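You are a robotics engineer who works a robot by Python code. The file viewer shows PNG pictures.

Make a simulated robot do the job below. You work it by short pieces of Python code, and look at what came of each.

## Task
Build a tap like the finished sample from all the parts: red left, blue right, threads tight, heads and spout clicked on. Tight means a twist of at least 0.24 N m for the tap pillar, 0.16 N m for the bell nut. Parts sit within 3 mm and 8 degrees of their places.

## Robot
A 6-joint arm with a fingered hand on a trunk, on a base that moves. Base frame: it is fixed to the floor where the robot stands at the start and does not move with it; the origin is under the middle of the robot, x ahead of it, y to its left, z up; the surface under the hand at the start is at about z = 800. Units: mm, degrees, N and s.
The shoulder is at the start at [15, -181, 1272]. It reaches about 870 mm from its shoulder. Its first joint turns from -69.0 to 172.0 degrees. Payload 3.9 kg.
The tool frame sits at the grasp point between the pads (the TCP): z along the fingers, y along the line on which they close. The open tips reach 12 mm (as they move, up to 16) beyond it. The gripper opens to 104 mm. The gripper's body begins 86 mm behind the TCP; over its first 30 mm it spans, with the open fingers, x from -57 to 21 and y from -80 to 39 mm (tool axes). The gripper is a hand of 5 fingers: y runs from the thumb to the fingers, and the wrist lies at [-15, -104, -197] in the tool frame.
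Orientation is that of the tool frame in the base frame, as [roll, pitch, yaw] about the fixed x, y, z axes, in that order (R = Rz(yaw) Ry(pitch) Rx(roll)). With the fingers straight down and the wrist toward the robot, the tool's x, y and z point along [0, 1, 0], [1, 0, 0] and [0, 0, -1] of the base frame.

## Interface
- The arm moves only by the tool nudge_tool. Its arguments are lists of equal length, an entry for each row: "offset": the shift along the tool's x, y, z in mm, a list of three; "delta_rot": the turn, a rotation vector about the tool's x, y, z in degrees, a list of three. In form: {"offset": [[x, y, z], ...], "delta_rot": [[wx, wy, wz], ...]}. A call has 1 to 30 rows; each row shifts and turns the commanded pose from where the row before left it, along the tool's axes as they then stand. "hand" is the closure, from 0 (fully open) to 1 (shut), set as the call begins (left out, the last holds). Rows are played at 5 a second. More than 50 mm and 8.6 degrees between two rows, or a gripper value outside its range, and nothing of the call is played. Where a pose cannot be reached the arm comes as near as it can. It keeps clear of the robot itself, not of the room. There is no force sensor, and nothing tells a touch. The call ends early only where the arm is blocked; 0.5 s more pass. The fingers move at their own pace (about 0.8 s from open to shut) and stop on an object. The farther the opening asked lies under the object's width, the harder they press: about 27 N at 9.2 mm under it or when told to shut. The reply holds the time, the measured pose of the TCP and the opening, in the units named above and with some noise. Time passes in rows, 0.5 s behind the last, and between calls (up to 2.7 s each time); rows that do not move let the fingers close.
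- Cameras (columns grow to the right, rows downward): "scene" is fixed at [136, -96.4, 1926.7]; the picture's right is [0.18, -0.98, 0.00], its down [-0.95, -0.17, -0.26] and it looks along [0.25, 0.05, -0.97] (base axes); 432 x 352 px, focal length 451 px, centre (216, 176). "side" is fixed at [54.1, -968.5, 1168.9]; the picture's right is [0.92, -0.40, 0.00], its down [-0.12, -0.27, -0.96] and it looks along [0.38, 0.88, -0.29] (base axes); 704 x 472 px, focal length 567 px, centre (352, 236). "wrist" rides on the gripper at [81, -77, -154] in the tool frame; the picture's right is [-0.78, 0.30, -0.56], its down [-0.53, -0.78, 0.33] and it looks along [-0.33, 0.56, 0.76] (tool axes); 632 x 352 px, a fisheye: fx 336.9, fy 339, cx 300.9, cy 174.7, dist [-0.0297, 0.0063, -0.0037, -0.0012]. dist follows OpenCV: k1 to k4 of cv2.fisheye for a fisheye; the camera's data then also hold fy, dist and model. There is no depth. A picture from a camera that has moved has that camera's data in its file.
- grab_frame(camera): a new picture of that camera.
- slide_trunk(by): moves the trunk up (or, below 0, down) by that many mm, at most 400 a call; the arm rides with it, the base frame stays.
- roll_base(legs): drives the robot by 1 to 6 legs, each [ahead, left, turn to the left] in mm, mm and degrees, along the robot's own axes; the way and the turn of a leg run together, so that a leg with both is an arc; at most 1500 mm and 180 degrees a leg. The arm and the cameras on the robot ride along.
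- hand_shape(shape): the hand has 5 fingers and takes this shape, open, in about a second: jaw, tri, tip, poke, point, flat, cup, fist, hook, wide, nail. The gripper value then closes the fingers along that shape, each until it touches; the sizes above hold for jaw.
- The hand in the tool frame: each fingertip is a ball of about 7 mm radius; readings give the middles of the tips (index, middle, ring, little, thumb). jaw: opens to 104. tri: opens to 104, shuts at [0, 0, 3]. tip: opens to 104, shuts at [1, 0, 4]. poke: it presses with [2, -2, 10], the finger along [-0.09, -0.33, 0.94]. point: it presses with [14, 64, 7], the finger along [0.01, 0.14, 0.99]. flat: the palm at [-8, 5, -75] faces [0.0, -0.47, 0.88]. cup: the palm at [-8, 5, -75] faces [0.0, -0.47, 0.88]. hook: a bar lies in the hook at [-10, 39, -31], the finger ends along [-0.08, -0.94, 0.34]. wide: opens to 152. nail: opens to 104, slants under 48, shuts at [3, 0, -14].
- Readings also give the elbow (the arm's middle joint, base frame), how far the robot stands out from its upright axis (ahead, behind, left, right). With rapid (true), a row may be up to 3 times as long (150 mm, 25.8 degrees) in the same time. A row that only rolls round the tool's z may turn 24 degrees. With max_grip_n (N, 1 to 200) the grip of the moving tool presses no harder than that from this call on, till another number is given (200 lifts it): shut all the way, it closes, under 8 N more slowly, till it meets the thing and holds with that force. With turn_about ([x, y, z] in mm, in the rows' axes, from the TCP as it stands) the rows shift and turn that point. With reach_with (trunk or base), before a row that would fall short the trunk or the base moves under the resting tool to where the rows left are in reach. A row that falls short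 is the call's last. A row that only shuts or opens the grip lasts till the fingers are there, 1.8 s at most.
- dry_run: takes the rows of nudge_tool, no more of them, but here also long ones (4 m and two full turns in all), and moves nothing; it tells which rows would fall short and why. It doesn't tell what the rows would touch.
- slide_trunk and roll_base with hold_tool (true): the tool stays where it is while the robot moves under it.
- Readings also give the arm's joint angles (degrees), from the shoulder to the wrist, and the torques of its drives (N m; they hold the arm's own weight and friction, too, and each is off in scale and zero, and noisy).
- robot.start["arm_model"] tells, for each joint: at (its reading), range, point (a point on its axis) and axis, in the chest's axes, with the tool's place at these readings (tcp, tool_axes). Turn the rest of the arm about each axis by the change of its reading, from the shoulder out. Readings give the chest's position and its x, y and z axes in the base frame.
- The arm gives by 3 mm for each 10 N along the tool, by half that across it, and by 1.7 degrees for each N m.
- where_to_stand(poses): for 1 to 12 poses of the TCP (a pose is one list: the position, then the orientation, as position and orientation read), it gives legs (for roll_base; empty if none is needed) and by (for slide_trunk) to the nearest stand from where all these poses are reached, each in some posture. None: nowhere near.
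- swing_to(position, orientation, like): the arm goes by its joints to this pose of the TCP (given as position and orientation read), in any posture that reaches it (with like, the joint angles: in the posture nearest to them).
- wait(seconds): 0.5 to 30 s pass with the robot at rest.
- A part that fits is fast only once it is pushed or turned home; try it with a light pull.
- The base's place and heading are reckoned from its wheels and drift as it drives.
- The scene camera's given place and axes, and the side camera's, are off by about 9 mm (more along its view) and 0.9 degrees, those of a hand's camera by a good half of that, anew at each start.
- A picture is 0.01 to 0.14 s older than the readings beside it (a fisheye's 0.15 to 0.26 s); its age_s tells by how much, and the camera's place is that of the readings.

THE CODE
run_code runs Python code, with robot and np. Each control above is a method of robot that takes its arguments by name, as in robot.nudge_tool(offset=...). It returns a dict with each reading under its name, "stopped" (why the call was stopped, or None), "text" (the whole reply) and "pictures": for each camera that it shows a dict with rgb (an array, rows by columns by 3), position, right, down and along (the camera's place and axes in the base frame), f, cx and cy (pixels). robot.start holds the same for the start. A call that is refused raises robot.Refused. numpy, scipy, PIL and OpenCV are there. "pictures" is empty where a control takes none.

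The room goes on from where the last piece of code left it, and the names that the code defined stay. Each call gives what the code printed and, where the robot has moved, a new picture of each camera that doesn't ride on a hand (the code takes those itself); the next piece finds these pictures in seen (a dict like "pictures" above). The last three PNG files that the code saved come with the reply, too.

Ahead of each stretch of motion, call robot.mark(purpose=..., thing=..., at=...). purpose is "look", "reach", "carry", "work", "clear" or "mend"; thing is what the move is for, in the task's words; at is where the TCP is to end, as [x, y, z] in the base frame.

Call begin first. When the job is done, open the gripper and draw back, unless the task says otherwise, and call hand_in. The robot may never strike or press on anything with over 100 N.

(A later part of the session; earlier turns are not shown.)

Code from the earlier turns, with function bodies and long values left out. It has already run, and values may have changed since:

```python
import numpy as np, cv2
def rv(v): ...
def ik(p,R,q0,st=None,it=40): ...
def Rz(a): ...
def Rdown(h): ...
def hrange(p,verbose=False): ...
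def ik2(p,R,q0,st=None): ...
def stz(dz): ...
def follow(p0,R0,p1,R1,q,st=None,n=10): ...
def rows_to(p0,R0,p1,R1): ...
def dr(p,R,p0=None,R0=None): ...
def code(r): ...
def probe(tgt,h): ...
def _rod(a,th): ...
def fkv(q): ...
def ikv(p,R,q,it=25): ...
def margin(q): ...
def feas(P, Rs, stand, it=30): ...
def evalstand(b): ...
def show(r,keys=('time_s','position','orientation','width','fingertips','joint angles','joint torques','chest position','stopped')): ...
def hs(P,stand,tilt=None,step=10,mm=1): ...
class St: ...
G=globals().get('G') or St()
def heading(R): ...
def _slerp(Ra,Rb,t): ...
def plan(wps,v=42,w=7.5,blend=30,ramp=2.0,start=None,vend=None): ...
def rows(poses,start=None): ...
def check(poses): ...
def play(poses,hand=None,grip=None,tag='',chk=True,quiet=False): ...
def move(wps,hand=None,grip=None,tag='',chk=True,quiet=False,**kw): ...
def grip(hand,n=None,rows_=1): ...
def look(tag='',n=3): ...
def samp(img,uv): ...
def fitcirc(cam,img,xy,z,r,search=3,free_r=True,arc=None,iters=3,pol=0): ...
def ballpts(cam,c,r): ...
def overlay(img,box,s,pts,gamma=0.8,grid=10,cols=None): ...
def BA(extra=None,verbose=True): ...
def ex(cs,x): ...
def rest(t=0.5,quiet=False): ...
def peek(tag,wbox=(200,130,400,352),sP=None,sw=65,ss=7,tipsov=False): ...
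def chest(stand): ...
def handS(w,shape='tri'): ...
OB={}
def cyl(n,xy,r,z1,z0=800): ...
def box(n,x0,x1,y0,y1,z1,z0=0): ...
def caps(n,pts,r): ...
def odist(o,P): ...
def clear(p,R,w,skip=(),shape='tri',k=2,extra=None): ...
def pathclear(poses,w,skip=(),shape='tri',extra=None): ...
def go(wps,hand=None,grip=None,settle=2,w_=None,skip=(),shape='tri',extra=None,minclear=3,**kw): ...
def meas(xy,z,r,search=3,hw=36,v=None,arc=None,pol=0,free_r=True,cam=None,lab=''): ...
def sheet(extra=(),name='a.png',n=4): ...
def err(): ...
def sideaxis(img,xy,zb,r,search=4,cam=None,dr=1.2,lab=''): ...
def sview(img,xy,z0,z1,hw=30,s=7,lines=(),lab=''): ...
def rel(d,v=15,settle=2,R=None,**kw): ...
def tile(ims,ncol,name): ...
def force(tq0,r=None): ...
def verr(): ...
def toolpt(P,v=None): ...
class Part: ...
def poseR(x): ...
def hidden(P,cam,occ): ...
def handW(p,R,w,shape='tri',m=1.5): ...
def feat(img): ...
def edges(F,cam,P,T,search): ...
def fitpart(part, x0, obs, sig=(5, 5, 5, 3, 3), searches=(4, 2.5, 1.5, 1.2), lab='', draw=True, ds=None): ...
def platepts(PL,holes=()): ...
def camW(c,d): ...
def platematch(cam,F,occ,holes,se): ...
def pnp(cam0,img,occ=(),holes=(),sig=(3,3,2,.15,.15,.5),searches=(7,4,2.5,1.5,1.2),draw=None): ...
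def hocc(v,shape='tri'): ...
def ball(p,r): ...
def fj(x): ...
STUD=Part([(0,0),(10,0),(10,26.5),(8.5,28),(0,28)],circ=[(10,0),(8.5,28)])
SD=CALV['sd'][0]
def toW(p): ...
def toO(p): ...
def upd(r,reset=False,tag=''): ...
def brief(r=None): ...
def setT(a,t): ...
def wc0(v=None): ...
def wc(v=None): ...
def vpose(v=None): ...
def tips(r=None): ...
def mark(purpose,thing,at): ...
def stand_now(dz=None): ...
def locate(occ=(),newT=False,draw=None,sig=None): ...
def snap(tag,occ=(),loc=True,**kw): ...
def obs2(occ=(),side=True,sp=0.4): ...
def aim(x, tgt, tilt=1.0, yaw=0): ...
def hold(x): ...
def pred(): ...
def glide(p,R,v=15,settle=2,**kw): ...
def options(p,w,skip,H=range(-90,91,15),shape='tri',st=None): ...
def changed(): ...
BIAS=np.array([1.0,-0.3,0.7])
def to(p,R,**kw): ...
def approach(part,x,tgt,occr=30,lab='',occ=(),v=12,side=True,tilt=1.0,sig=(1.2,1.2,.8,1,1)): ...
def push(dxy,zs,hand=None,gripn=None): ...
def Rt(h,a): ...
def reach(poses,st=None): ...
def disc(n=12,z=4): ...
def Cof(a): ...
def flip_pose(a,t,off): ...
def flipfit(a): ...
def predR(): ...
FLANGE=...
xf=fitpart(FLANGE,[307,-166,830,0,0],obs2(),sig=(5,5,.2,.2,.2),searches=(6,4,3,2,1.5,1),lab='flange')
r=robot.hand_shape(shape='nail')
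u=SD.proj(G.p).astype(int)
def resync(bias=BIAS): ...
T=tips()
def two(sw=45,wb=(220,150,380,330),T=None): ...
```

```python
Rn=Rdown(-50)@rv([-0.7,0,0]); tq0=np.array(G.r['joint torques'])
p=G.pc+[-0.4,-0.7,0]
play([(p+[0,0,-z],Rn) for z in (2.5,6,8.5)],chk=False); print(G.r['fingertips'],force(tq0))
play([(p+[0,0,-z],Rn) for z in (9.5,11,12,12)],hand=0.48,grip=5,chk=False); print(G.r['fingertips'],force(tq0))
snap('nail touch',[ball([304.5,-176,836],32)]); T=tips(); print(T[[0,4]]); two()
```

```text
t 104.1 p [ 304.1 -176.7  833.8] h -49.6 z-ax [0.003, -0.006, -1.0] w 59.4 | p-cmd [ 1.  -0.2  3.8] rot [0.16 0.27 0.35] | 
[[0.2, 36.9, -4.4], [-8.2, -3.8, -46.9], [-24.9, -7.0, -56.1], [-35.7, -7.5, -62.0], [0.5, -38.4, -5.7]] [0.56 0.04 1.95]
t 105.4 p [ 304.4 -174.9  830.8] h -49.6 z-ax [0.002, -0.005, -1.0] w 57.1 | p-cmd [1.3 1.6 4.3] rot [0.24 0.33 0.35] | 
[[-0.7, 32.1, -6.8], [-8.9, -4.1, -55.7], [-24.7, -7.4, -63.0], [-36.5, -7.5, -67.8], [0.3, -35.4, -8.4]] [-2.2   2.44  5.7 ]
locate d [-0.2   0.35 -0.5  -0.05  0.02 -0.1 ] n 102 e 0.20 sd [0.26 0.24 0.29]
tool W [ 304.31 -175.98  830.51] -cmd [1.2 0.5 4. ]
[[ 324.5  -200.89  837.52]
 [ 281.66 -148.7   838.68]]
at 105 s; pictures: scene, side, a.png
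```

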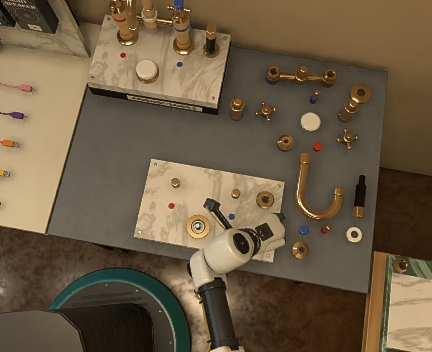

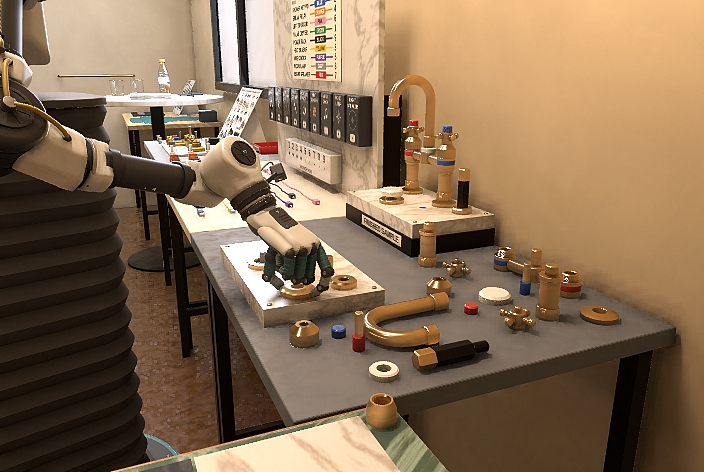

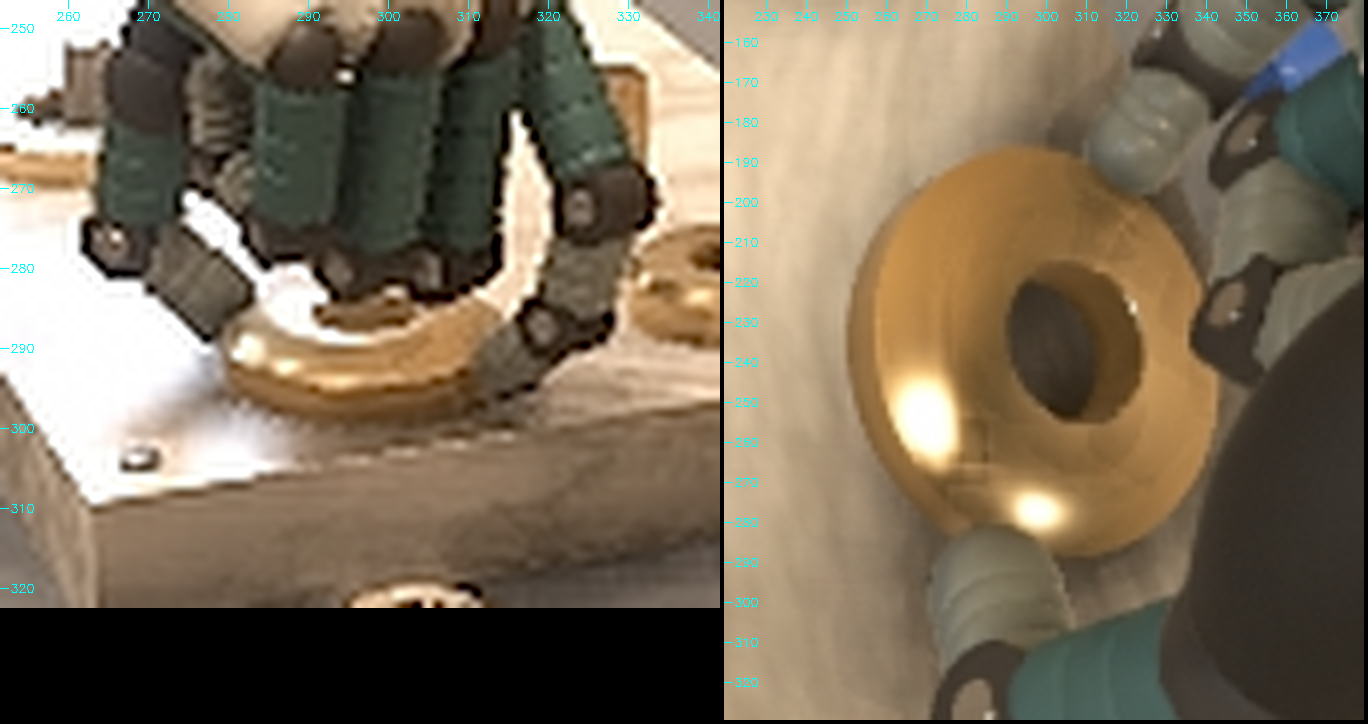

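```python
p=G.pc.copy()
play([(p+[0,0,-z],Rn) for z in (0.5,1.5,2.5,3,3,3)],hand=0.64,grip=5,chk=False); print(G.r['fingertips'],force(tq0))
snap('nail shut',[ball([304.5,-176,836],32)]); T=tips(); print(T[[0,4]]); two()
```

```text
t 106.8 p [ 304.1 -174.5  828.2] h -49.5 z-ax [0.002, -0.008, -1.0] w 54.9 | p-cmd [1.  2.  4.7] rot [0.1  0.35 0.45] | 
[[0.2, 32.5, -8.8], [-9.2, -3.0, -57.1], [-25.0, -4.8, -64.1], [-36.8, -5.9, -68.8], [-0.1, -35.2, -9.9]] [-1.78  2.29  7.48]
locate d [ 1.13  0.04 -0.79 -0.04  0.   -0.06] n 102 e 0.20 sd [0.27 0.24 0.31]
tool W [ 304.26 -175.94  828.25] -cmd [1.2 0.6 4.8]
[[ 325.37 -200.56  837.29]
 [ 281.41 -149.07  837.89]]
at 107 s; pictures: scene, side, a.png
```

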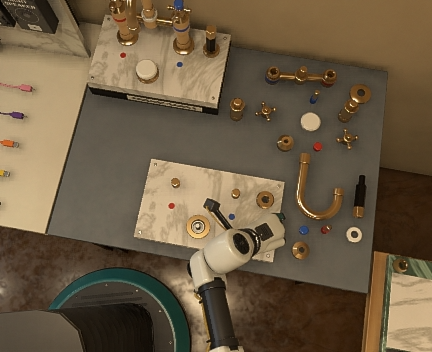

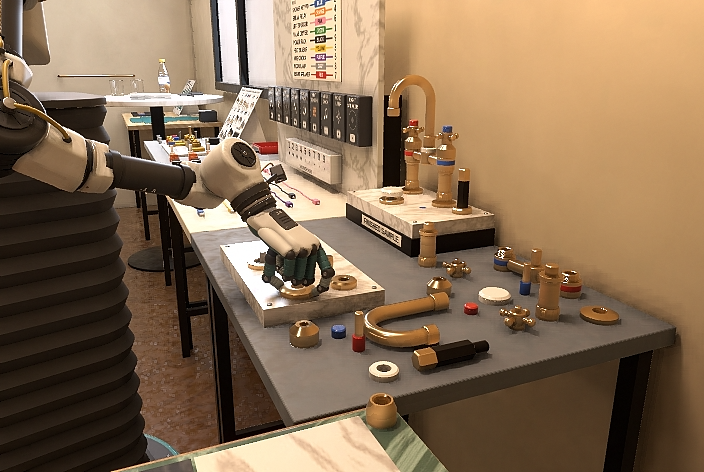

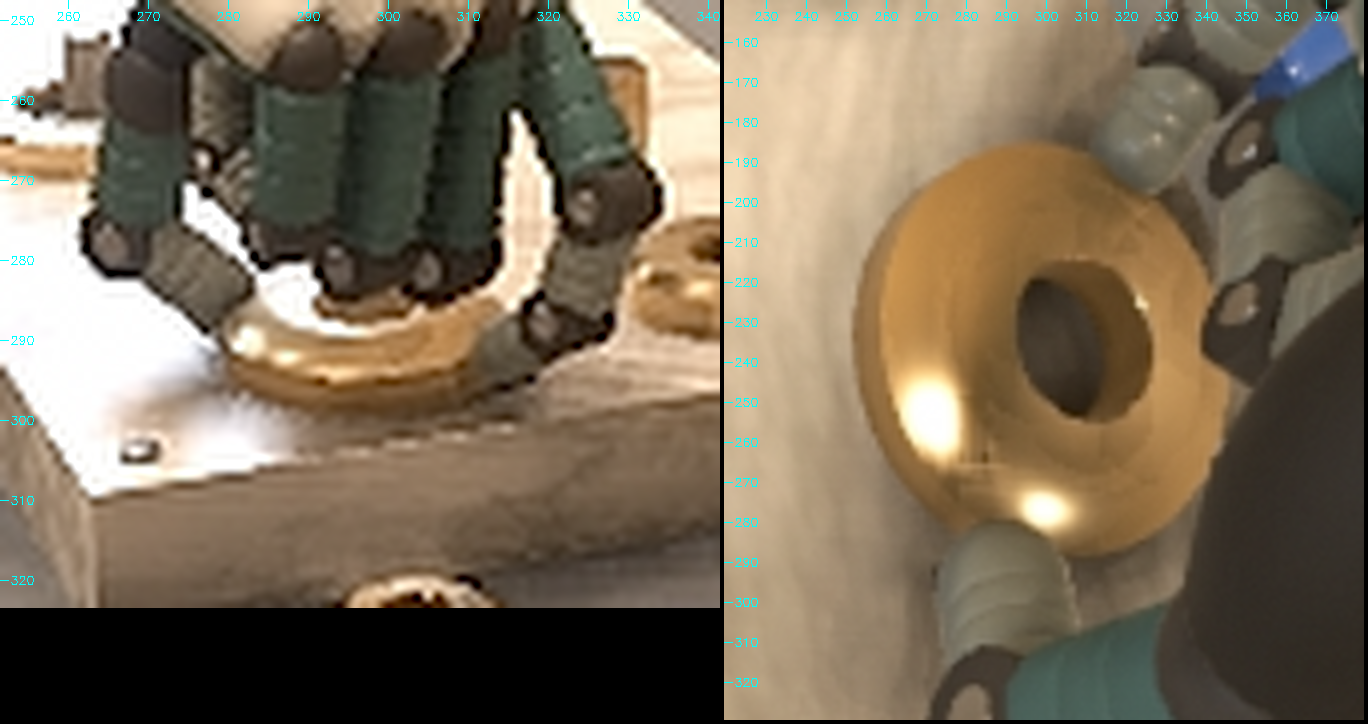

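```python
mark('carry','flange',[382,50,860])
p=G.pc.copy(); play([(p+[0,0,z],Rn) for z in (2,5,9,14,16,16,16)],chk=False); print(G.r['fingertips'])
snap('nail lift',[ball(G.p+[0,0,5],32)]); T=tips(); print(T[[0,4]])
xf=fitpart(FLANGE,[304.5,-175.8,841,0,0],obs2(),sig=(3,3,3,5,5),searches=(4,3,2,1.5,1),lab='flange'); hold(xf); two()
```

```text
t 108.7 p [ 304.8 -175.8  841.5] h -49.8 z-ax [0.003, -0.011, -1.0] w 40.1 | p-cmd [1.7 0.7 2. ] rot [-0.12  0.29  0.15] | 
[[1.4, 25.4, -13.9], [-9.3, -4.1, -47.0], [-25.4, -6.7, -56.1], [-35.5, -8.0, -61.8], [1.3, -27.5, -14.2]]
locate d [-1.17 -0.77 -0.65 -0.04  0.03 -0.07] n 104 e 0.20 sd [0.28 0.27 0.3 ]
tool W [ 304.53 -176.83  840.82] -cmd [ 1.4 -0.3  1.3]
[[ 321.91 -195.19  854.99]
 [ 287.75 -154.8   854.71]]
flange pose [ 304.47 -176.02  840.36   -0.55    2.42] sd [0.2  0.33 0.35 0.9  0.87] n [102, 105]
in hand [ 0.48 -0.66  0.45] [ 0.03  0.03 -1.  ]
at 109 s; pictures: scene, side, a.png
```

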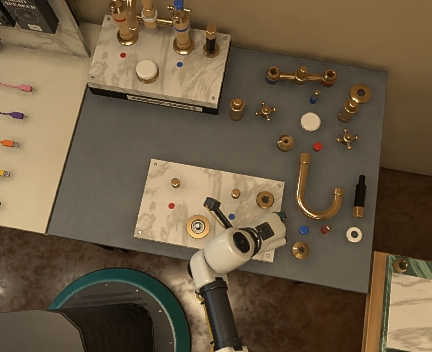

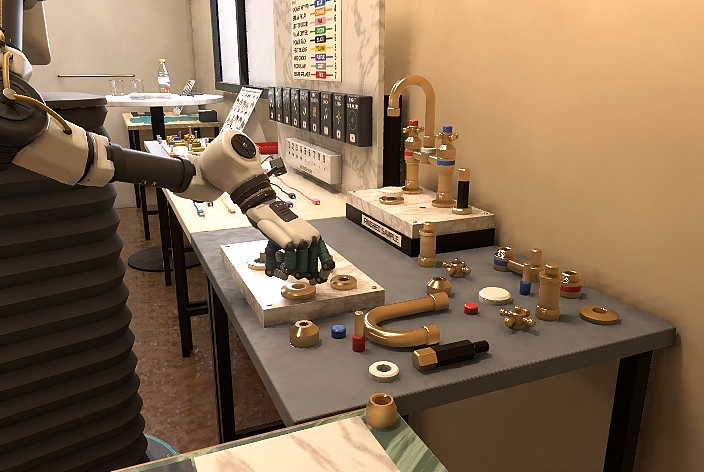

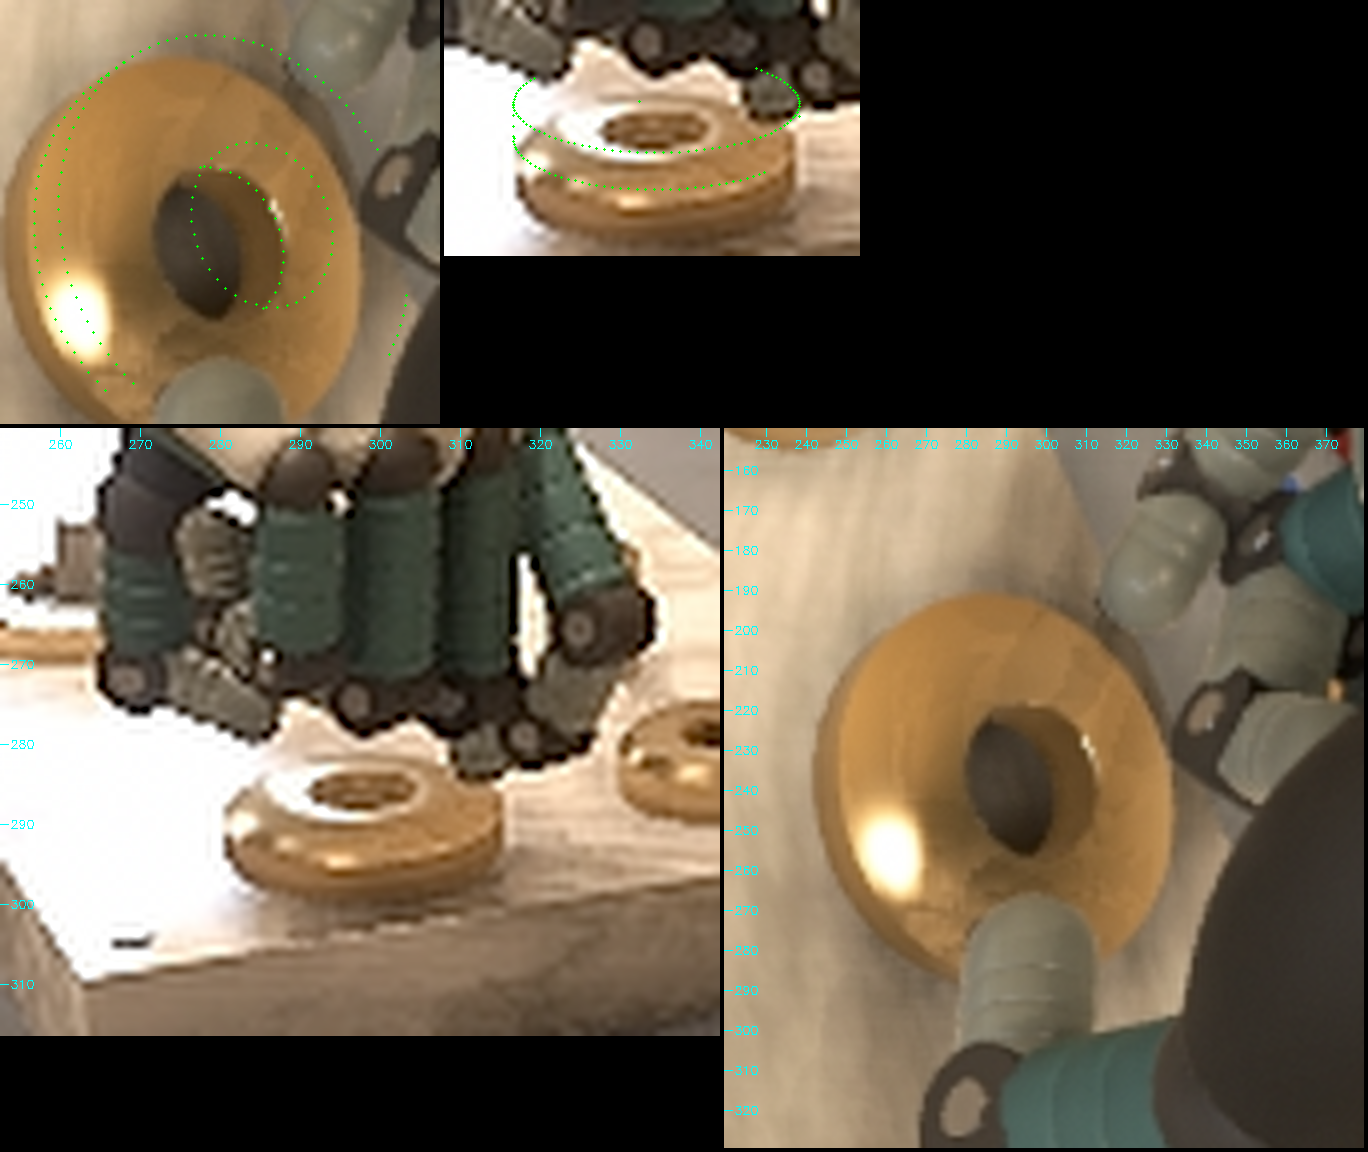

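```python
mark('mend','flange',[304.5,-175.8,840])
go([(G.pc+[0,0,20],G.Rc)],skip=('flN','plate'),shape='tip',settle=0,v=15)
r=robot.hand_shape(shape='tip'); upd(r); G.shape='tip'
Rg=Rdown(-50)@rv([-1.0,0,0]); tq0=None
pg=np.array([304.5,-175.9,843.5])+Rg@[0,1.0,0]-[1.3,0,0.8]
play([(G.pc,G.Rc)]+plan([(pg+[0,0,10],Rg),(pg,Rg)],v=8)+[(pg,Rg)],hand=0.39,grip=10,chk=False); print(G.r['fingertips'],G.r['joint torques'])
snap('tip low',[ball([304.5,-176,836],32)]); print(tips()[[0,4]])
push([0,0],(1.5,3,4.5,4.5)); print(G.r['fingertips'])
snap('tip touch',[ball([304.5,-176,836],32)]); T=tips(); print(T[[0,4]]); two(T=T[[0,4]])
```

```text
clear [(28.3, 'table'), (32.4, 'holder'), (53.8, 'bell2')] 4
t 110.1 p [ 305.3 -177.2  862.3] h -49.9 z-ax [0.003, -0.011, -1.0] w 37.7 | p-cmd [ 2.2 -0.7  2.8] rot [-0.12  0.29  0.05] | 
t 113.6 p [ 304.2 -177.1  844.1] h -49.8 z-ax [0.003, -0.011, -1.0] w 63.8 | p-cmd [ 0.3 -0.5  1.4] rot [0.11 0.49 0.15] | 
[[0.1, 37.9, 4.0], [-9.3, -4.1, -47.0], [-25.5, -7.1, -54.8], [-35.8, -7.7, -60.5], [-0.1, -38.6, 3.2]] [3.6, 9.76, 0.02, 5.89, -1.4, 0.13, 0.17]
locate d [ 0.04  0.36  0.52 -0.06  0.    0.03] n 103 e 0.21 sd [0.29 0.26 0.31]
tool W [ 304.85 -176.9   845.27] -cmd [ 1.  -0.2  2.5]
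[[ 329.36 -205.86  841.71]
 [ 279.92 -147.49  841.62]]
t 114.5 p [ 306.4 -174.9  842. ] h -49.8 z-ax [0.004, -0.01, -1.0] w 64.0 | p-cmd [2.5 1.7 3.8] rot [0.18 0.41 0.15] | 
force [-0.3  0.1  2.5] give [2.2 2.2 2.4]
[[0.1, 37.9, 4.0], [-9.3, -4.1, -47.0], [-25.5, -7.1, -54.8], [-35.8, -7.7, -60.5], [0.0, -40.1, 2.5]]
locate d [-1.43 -0.29 -1.05 -0.04  0.04 -0.07] n 103 e 0.21 sd [0.29 0.26 0.29]
tool W [ 305.5  -175.93  840.94] -cmd [1.7 0.7 2.7]
[[ 330.   -204.9   837.35]
 [ 279.68 -145.29  838.  ]]
at 115 s; pictures: scene, side, a.png
```

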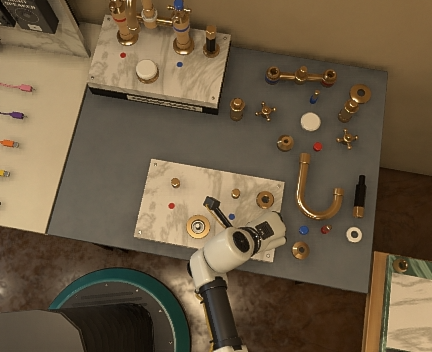

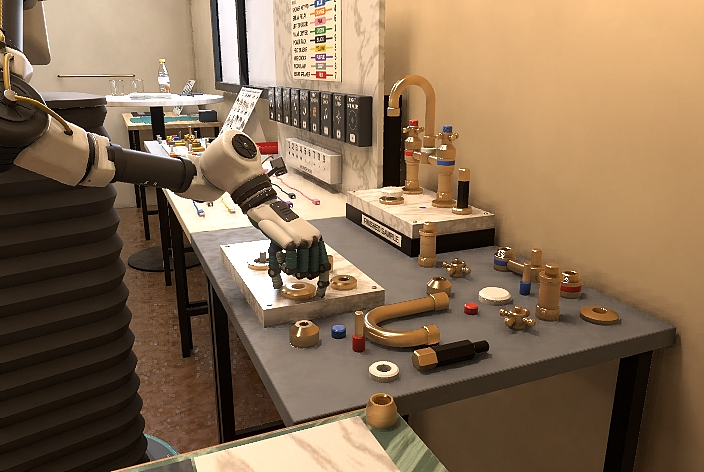

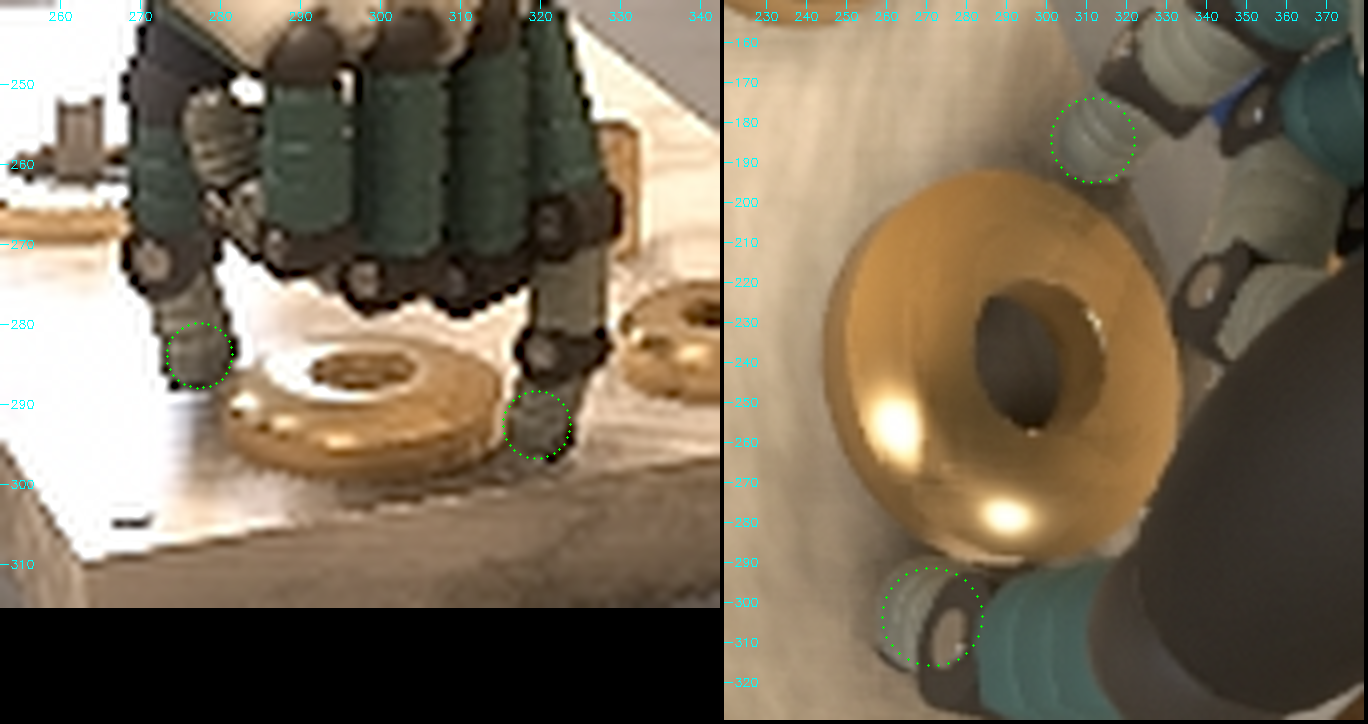

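```python
tq0=G.tq0.copy()
push([-0.5,0],(1.2,2.5)); print(force(tq0))
grip(0.7,9); print(G.r['fingertips'],force(tq0))
snap('tip shut',[ball([304.5,-176,836],32)]); T=tips(); print(T[[0,4]])
xf=fitpart(FLANGE,[304.5,-175.8,830,0,0],obs2(),sig=(3,3,1,3,3),searches=(3,2,1.5,1),lab='flange'); hold(xf); two()
```

```text
t 115.2 p [ 306.2 -175.1  841.7] h -49.6 z-ax [0.002, -0.005, -1.0] w 63.3 | p-cmd [2.8 1.5 6. ] rot [0.47 0.53 0.35] | 
force [0.2 0.5 4.1] give [ 0.3 -0.2  2.2]
[-0.12  0.59  6.62]
t 116.0 p [ 306.7 -174.8  842.3] h -49.7 z-ax [0.007, -0.006, -1.0] w 50.3 | p-cmd [3.3 1.8 6.6] rot [0.45 0.25 0.35] | 
[[-0.5, 30.8, 3.5], [-9.3, -4.1, -47.0], [-25.5, -7.1, -54.8], [-36.5, -8.5, -61.8], [0.2, -34.6, 3.3]] [0.15 1.18 8.03]
locate d [ 0.66 -0.25 -0.92 -0.05  0.02 -0.06] n 104 e 0.20 sd [0.28 0.26 0.29]
tool W [ 306.21 -176.05  840.75] -cmd [2.9 0.6 5. ]
[[ 325.72 -199.92  837.52]
 [ 284.06 -149.51  837.14]]
flange pose [ 304.04 -175.54  830.17   -0.48   -0.16] sd [0.12 0.18 0.2  0.43 0.6 ] n [178, 161]
in hand [-1.34 -1.89 10.56] [ 0.  0. -1.]
at 116 s; pictures: scene, side, a.png
```

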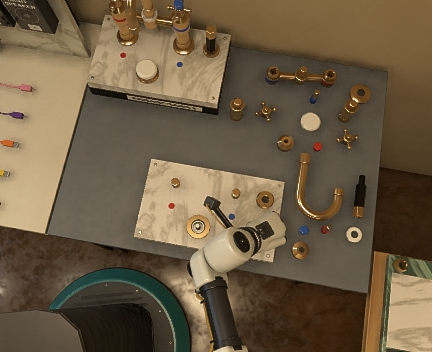

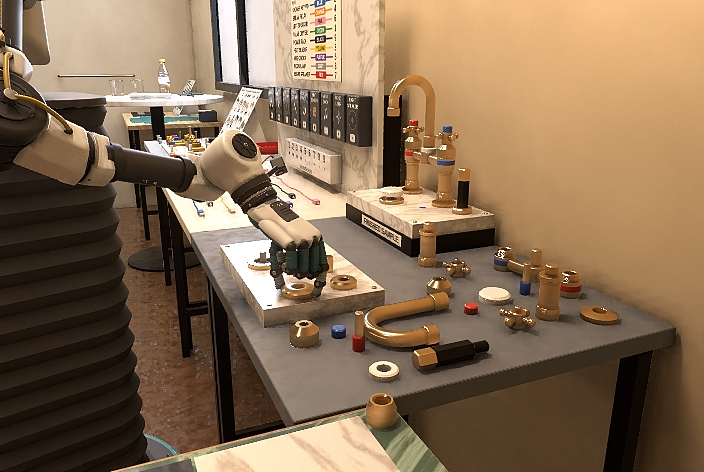

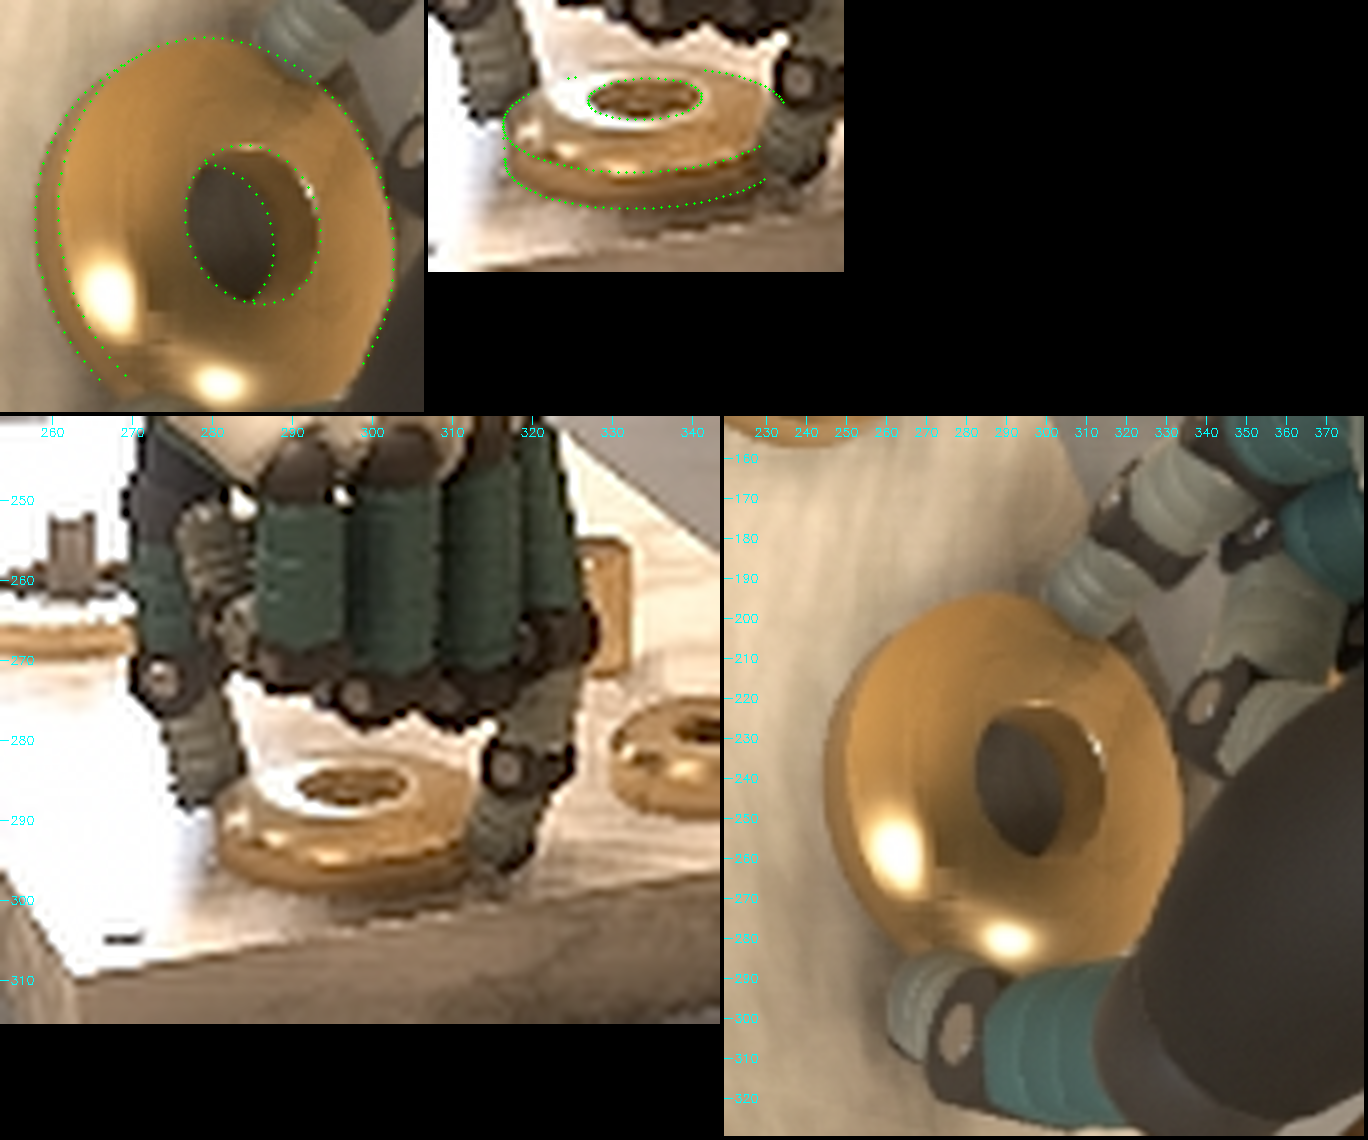

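```python
p=G.pc.copy(); play([(p+[0,0,z],G.Rc) for z in (1,2,3,3.3,3.3)],chk=False); print(G.r['fingertips'],force(tq0))
play([(p+[0,0,z],G.Rc) for z in (4.5,6.5,9,12,12,12)],chk=False); print(G.r['fingertips'],force(tq0))
snap('tip lift',[ball([304.5,-176,842],32)]); T=tips(); print(T[[0,4]])
xf=fitpart(FLANGE,pred()-[0,0,1.5,0,0],obs2(),sig=(3,3,4,5,5),searches=(5,3,2,1.5,1),lab='flange'); hold(xf); two()
```

```text
t 117.3 p [ 305.1 -176.6  841.8] h -49.8 z-ax [0.004, -0.008, -1.0] w 47.4 | p-cmd [1.7 0.  2.8] rot [0.32 0.4  0.15] | 
[[0.0, 28.9, 4.9], [-9.6, -3.2, -57.8], [-24.8, -5.8, -63.4], [-37.4, -5.9, -69.6], [1.2, -35.3, 3.3]] [ 2.41 -0.45  0.56]
t 118.6 p [ 305.2 -176.2  850.6] h -49.8 z-ax [0.014, -0.016, -1.0] w 47.5 | p-cmd [1.8 0.4 2.9] rot [-0.15 -0.13  0.15] | 
[[0.0, 28.9, 4.9], [-9.6, -3.2, -57.8], [-26.8, -5.9, -65.4], [-37.2, -4.5, -70.0], [0.6, -35.5, 3.6]] [ 1.02 -0.29 -1.3 ]
locate d [-0.14 -1.03 -1.28 -0.05  0.03 -0.06] n 105 e 0.20 sd [0.29 0.27 0.29]
tool W [ 304.83 -176.9   848.43] -cmd [ 1.5 -0.2  0.7]
[[ 323.5  -199.08  844.12]
 [ 282.49 -149.41  844.12]]
flange pose [ 302.81 -175.33  838.22   -0.79   -0.61] sd [0.13 0.19 0.21 0.44 0.6 ] n [176, 163]
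in hand [-0.53 -2.71 10.16] [ 0.  0. -1.]
at 119 s; pictures: scene, side, a.png
```

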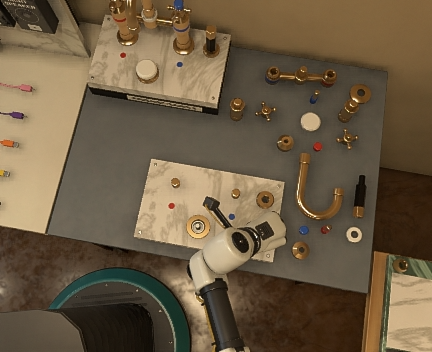

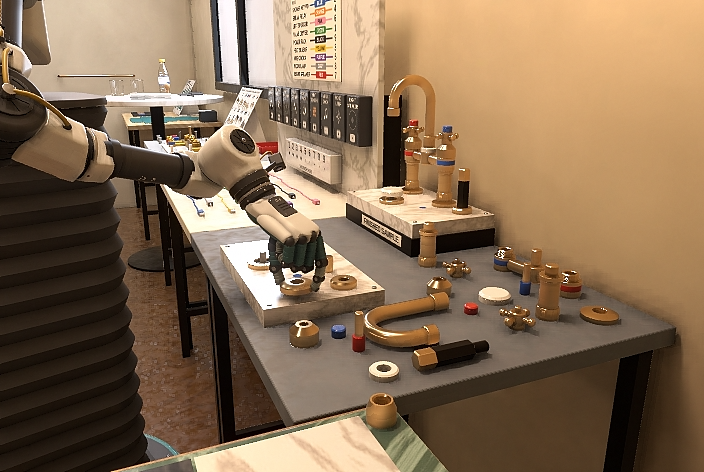

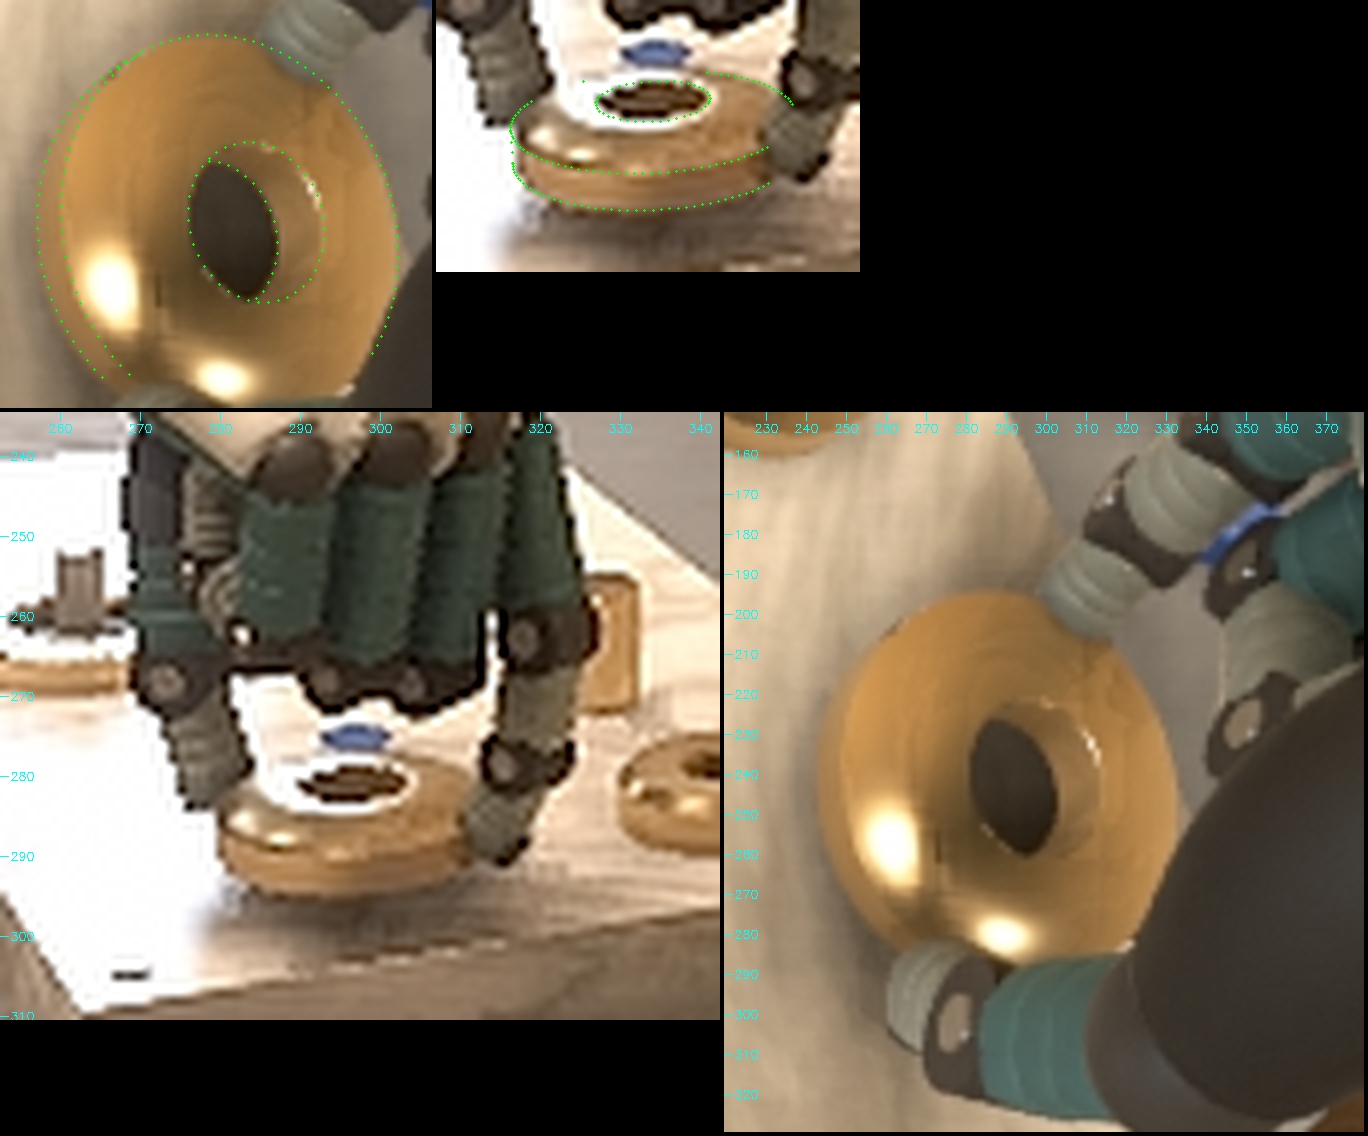

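```python
del OB['flN']; mark('carry','flange',[382,50,870])
def disc(n=12,z=6): return [[26*np.cos(a),26*np.sin(a)-2.5,z,4.2] for a in np.arange(n)*2*np.pi/n]
go([([328,-110,851],Rdown(-42)@rv([-.7,0,0])),([352,-20,853],Rdown(-28)@rv([-.7,0,0])),([360,8,858],Rdown(-22)@rv([-.7,0,0]))],shape='tip',extra=disc(),skip=('plate',),v=24,blend=30)
print(G.r['fingertips'])
snap('carry flange',[ball(G.p+[0,0,-5],32)])
xf=fitpart(FLANGE,pred(),obs2(),sig=(2,2,2,3,3),searches=(3,2,1.5,1),lab='flange'); hold(xf); sheet()
```

```text
clear [(-8.7, 'studR'), (2.7, 'waste'), (7.2, 'holder')] 11
Traceback (most recent call last):
  File "code81", line 4, in <module>
    go([([328,-110,851],Rdown(-42)@rv([-.7,0,0])),([352,-20,853],Rdown(-28)@rv([-.7,0,0])),([360,8,858],Rdown(-22)@rv([-.7,0,0]))],shape='tip',extra=disc(),skip=('plate',),v=24,blend=30)
    ~~^^^^^^^^^^^^^^^^^^^^^^^^^^^^^^^^^^^^^^^^^^^^^^^^^^^^^^^^^^^^^^^^^^^^^^^^^^^^^^^^^^^^^^^^^^^^^^^^^^^^^^^^^^^^^^^^^^^^^^^^^^^^^^^^^^^^^^^^^^^^^^^^^^^^^^^^^^^^^^^^^^^^^^^^^^^^^^^^^^^^
  File "code39", line 5, in go
    if pc[0][0]<minclear: raise RuntimeError('too close')
                          ^^^^^^^^^^^^^^^^^^^^^^^^^^^^^^^
RuntimeError: too close
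at 119 s; pictures: none, as the robot has not moved
```

```python
go([([315,-145,866],Rdown(-46)@rv([-.7,0,0])),([335,-90,876],Rdown(-38)@rv([-.7,0,0])),([383.5,49,889],Rdown(-15)@rv([-.7,0,0]))],shape='tip',extra=disc(),skip=('plate',),v=26,blend=30,settle=3)
print(G.r['fingertips'])
snap('carry flange',[ball(G.p+[0,0,-5],32)],draw='b.png')
xf=fitpart(FLANGE,pred(),obs2(),sig=(2,2,2,3,3),searches=(3,2,1.5,1),lab='flange'); hold(xf)
xst=fitpart(STUD,[382.3,50,830,0,0],obs2([(FLANGE,xf)]),sig=(1,1,.05,.01,.01),searches=(1.5,1),lab='stud'); sheet()
```

```text
clear [(9.6, 'studR'), (17.6, 'studL'), (20.2, 'holder')] 12
t 122.3 p [385.8  50.7 890.4] h -14.8 z-ax [0.007, -0.0, -1.0] w 47.5 | p-cmd [2.3 1.7 1.4] rot [0.17 0.26 0.25] | 
[[0.0, 28.9, 4.9], [-9.6, -3.2, -57.8], [-26.8, -5.9, -65.4], [-37.2, -4.5, -70.0], [0.6, -35.5, 3.6]]
locate d [ 0.99 -0.11 -0.17  0.01 -0.03 -0.05] n 88 e 0.15 sd [0.41 0.37 0.36]
tool W [387.72  50.47 890.32] -cmd [4.2 1.5 1.3]
flange pose [384.94  50.46 879.37   0.35  -1.23] sd [0.17 0.22 0.28 0.53 0.61] n [171, 164]
in hand [-0.74 -2.77 10.93] [-0.01 -0.01 -1.  ]
stud pose [382.39  50.03 830.    -0.    -0.  ] sd [0.28 0.3  0.05 0.01 0.01] n [16, 85]
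at 122 s; pictures: scene, side, b.png, a.png
```

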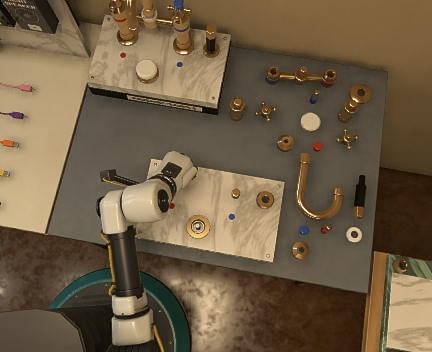

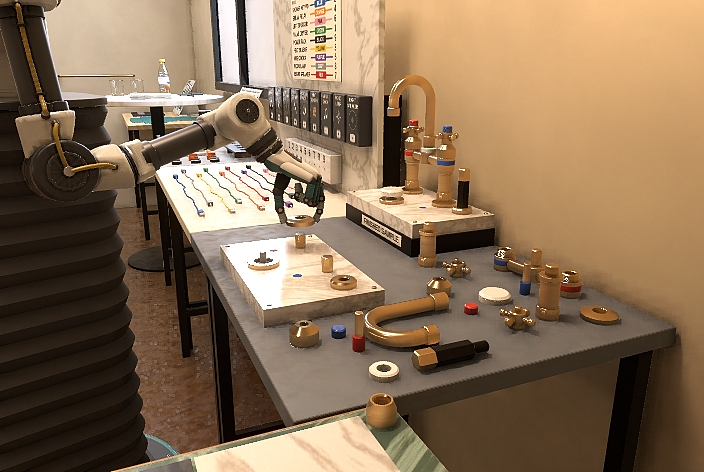

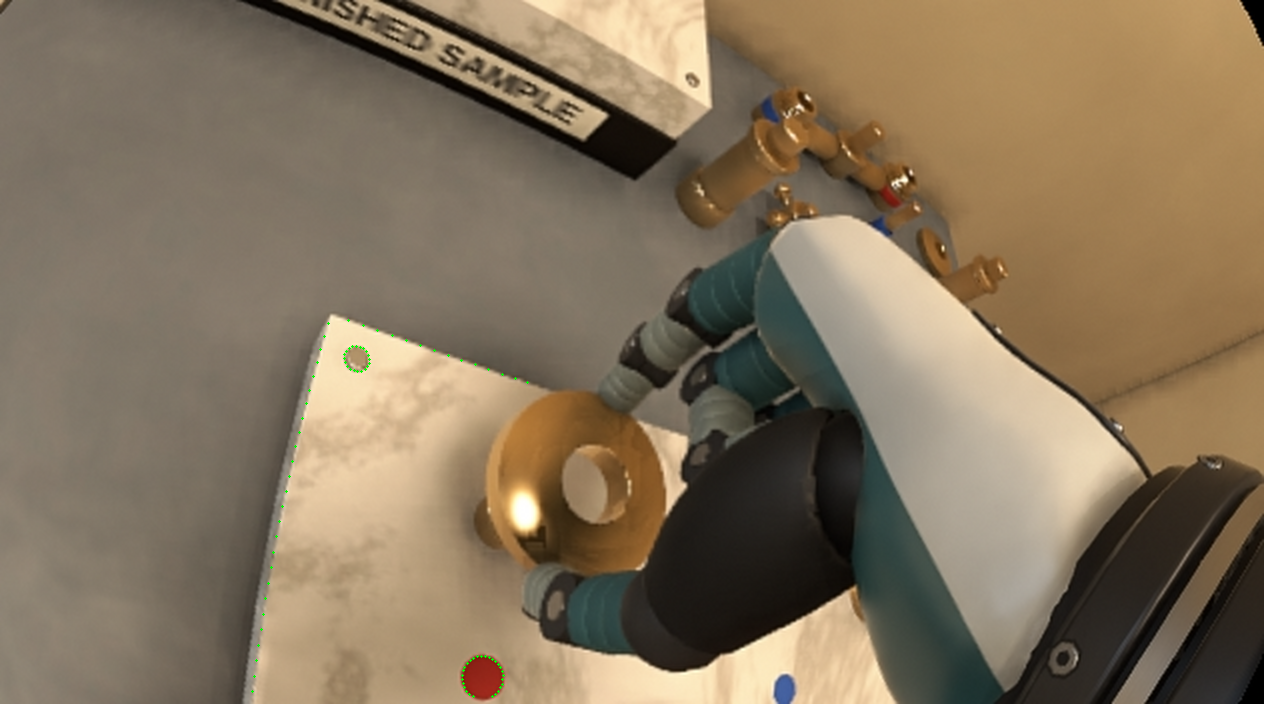

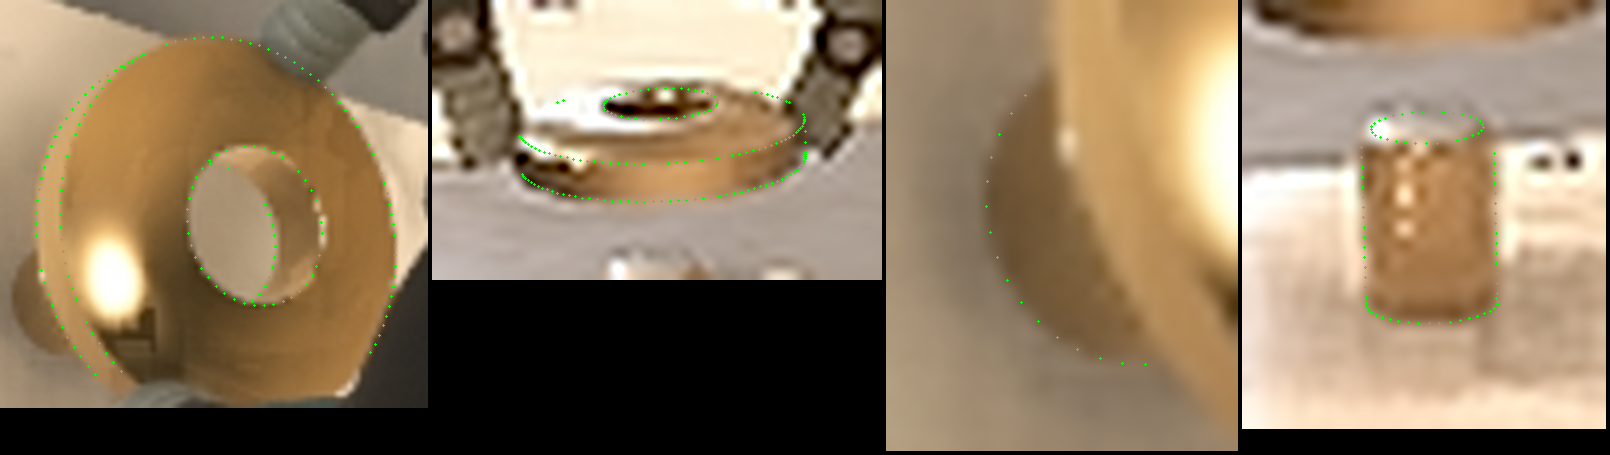

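View /workdir/runs/start0/lib.py

```text
     1	
     2	import numpy as np, cv2
     3	from scipy.spatial.transform import Rotation as Rot
     4	from scipy.optimize import least_squares
     5	def RofO(o): return Rot.from_euler('xyz',o,degrees=True).as_matrix()
     6	def OofR(R): return Rot.from_matrix(R).as_euler('xyz',degrees=True)
     7	def rv(v): return Rot.from_rotvec(np.radians(v)).as_matrix()
     8	class Cam:
     9	    def __init__(s,p):
    10	        s.pos=np.array(p['position'],float)
    11	        M=np.array([p['right'],p['down'],p['along']],float).T
    12	        U,_,Vt=np.linalg.svd(M); s.R=U@Vt
    13	        s.f=p['f']; s.fy=p.get('fy',p['f']); s.cx=p['cx']; s.cy=p['cy']
    14	        s.dist=np.array(p['dist']) if 'dist' in p else None
    15	        s.rgb=p.get('rgb')
    16	    def copy(s):
    17	        import copy; return copy.copy(s)
    18	    def adj(s,d):
    19	        c=s.copy(); c.pos=s.pos+s.R@np.array(d[:3]); c.R=s.R@rv(d[3:6]); return c
    20	    def proj(s,P):
    21	        P=np.asarray(P,float); q=(P-s.pos)@s.R
    22	        if s.dist is None:
    23	            return np.stack([s.f*q[...,0]/q[...,2]+s.cx, s.fy*q[...,1]/q[...,2]+s.cy],-1)
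    24	        r=np.hypot(q[...,0],q[...,1])+1e-12; th=np.arctan2(r,q[...,2]); k=s.dist; t2=th*th
    25	        td=th*(1+t2*(k[0]+t2*(k[1]+t2*(k[2]+t2*k[3]))))
    26	        return np.stack([s.f*td*q[...,0]/r+s.cx, s.fy*td*q[...,1]/r+s.cy],-1)
    27	    def ray(s,uv):
    28	        uv=np.asarray(uv,float); x=(uv[...,0]-s.cx)/s.f; y=(uv[...,1]-s.cy)/s.fy
    29	        if s.dist is None: d=np.stack([x,y,np.ones_like(x)],-1)
    30	        else:
    31	            td=np.hypot(x,y)+1e-12; th=td.copy(); k=s.dist
    32	            for i in range(12):
    33	                t2=th*th; th=td/(1+t2*(k[0]+t2*(k[1]+t2*(k[2]+t2*k[3]))))
    34	            d=np.stack([np.sin(th)*x/td,np.sin(th)*y/td,np.cos(th)],-1)
    35	        d=d/np.linalg.norm(d,axis=-1,keepdims=True)
    36	        return d@s.R.T
    37	    def atz(s,uv,z):
    38	        d=s.ray(uv); t=(z-s.pos[2])/d[...,2]; return s.pos+d*t[...,None]
    39	def tri(obs):
    40	    A=np.zeros((3,3)); b=np.zeros(3)
    41	    for c,uv in obs:
    42	        d=c.ray(uv); M=np.eye(3)-np.outer(d,d); A+=M; b+=M@c.pos
    43	    P=np.linalg.solve(A,b)
    44	    return P,[np.round(c.proj(P)-uv,1) for c,uv in obs]
    45	
```

View /workdir/runs/start0/lib2.py

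```text
     1	
     2	from PIL import Image
     3	def vplane(cam,img,xy,z0,z1,hw,s=6,grid=10,label='',gamma=0.8,marks=None):
     4	    xy=np.array(xy[:2],float); v=xy-cam.pos[:2]; v/=np.linalg.norm(v); u=np.array([v[1],-v[0]])
     5	    rs=np.arange(-hw,hw,1/s)+0.5/s; zs=np.arange(z1,z0,-1/s)-0.5/s
     6	    RR,ZZ=np.meshgrid(rs,zs)
     7	    P=np.stack([xy[0]+u[0]*RR,xy[1]+u[1]*RR,ZZ],-1); uv=cam.proj(P).astype(np.float32)
     8	    a=cv2.remap(img,uv[...,0],uv[...,1],cv2.INTER_CUBIC).astype(np.float32)
     9	    a=np.ascontiguousarray((255*(np.clip(a,0,255)/255)**gamma).astype(np.uint8))
    10	    o=a.copy()
    11	    for r in range(-int(hw//grid)*grid,int(hw)+1,grid):
    12	        X=int(round((r+hw)*s)); cv2.line(o,(X,0),(X,a.shape[0]),(0,255,255),1)
    13	    for z in range(int(np.ceil(z0/grid))*grid,int(z1),grid):
    14	        Y=int(round((z1-z)*s)); cv2.line(o,(0,Y),(a.shape[1],Y),(0,255,255),1)
    15	    a=cv2.addWeighted(a,0.7,o,0.3,0)
    16	    for z in range(int(np.ceil(z0/grid))*grid,int(z1),grid):
    17	        Y=int(round((z1-z)*s)); cv2.putText(a,str(z),(1,Y-2),cv2.FONT_HERSHEY_SIMPLEX,0.4,(0,255,255),1)
    18	    cv2.putText(a,label,(35,14),cv2.FONT_HERSHEY_SIMPLEX,0.5,(255,255,255),1)
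    19	    return a
    20	def hplane(cam,img,xy,z,hw,s=6,grid=10,label='',gamma=0.8,circ=None):
    21	    # top view: up = +x, left = +y
    22	    t=np.arange(-hw,hw,1/s)+0.5/s; A,B=np.meshgrid(t,t)
    23	    P=np.stack([xy[0]-B,xy[1]-A,np.full_like(A,z)],-1); uv=cam.proj(P).astype(np.float32)
    24	    a=cv2.remap(img,uv[...,0],uv[...,1],cv2.INTER_CUBIC).astype(np.float32)
    25	    a=np.ascontiguousarray((255*(np.clip(a,0,255)/255)**gamma).astype(np.uint8)); o=a.copy()
    26	    if grid:
    27	      for r in range(-int(hw//grid)*grid,int(hw)+1,grid):
    28	        X=int(round((r+hw)*s)); cv2.line(o,(X,0),(X,a.shape[0]),(0,255,255),1); cv2.line(o,(0,X),(a.shape[1],X),(0,255,255),1)
    29	    a=cv2.addWeighted(a,0.7,o,0.3,0)
    30	    for r in (circ or []):
    31	        for k in np.arange(0,360,6):
    32	            cv2.circle(a,(int(round((hw+r*np.cos(np.radians(k)))*s-.5)),int(round((hw+r*np.sin(np.radians(k)))*s-.5))),1,(0,255,0),-1)
    33	    cv2.putText(a,label,(5,14),cv2.FONT_HERSHEY_SIMPLEX,0.5,(255,255,255),1)
    34	    return a
    35	def tile(ims,ncol,name):
    36	    h=max(i.shape[0] for i in ims); w=max(i.shape[1] for i in ims); nr=(len(ims)+ncol-1)//ncol
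    37	    out=np.zeros((nr*(h+4),ncol*(w+4),3),np.uint8)
    38	    for k,i in enumerate(ims): out[(k//ncol)*(h+4):(k//ncol)*(h+4)+i.shape[0],(k%ncol)*(w+4):(k%ncol)*(w+4)+i.shape[1]]=i
    39	    Image.fromarray(out).save(name)
    40	
```

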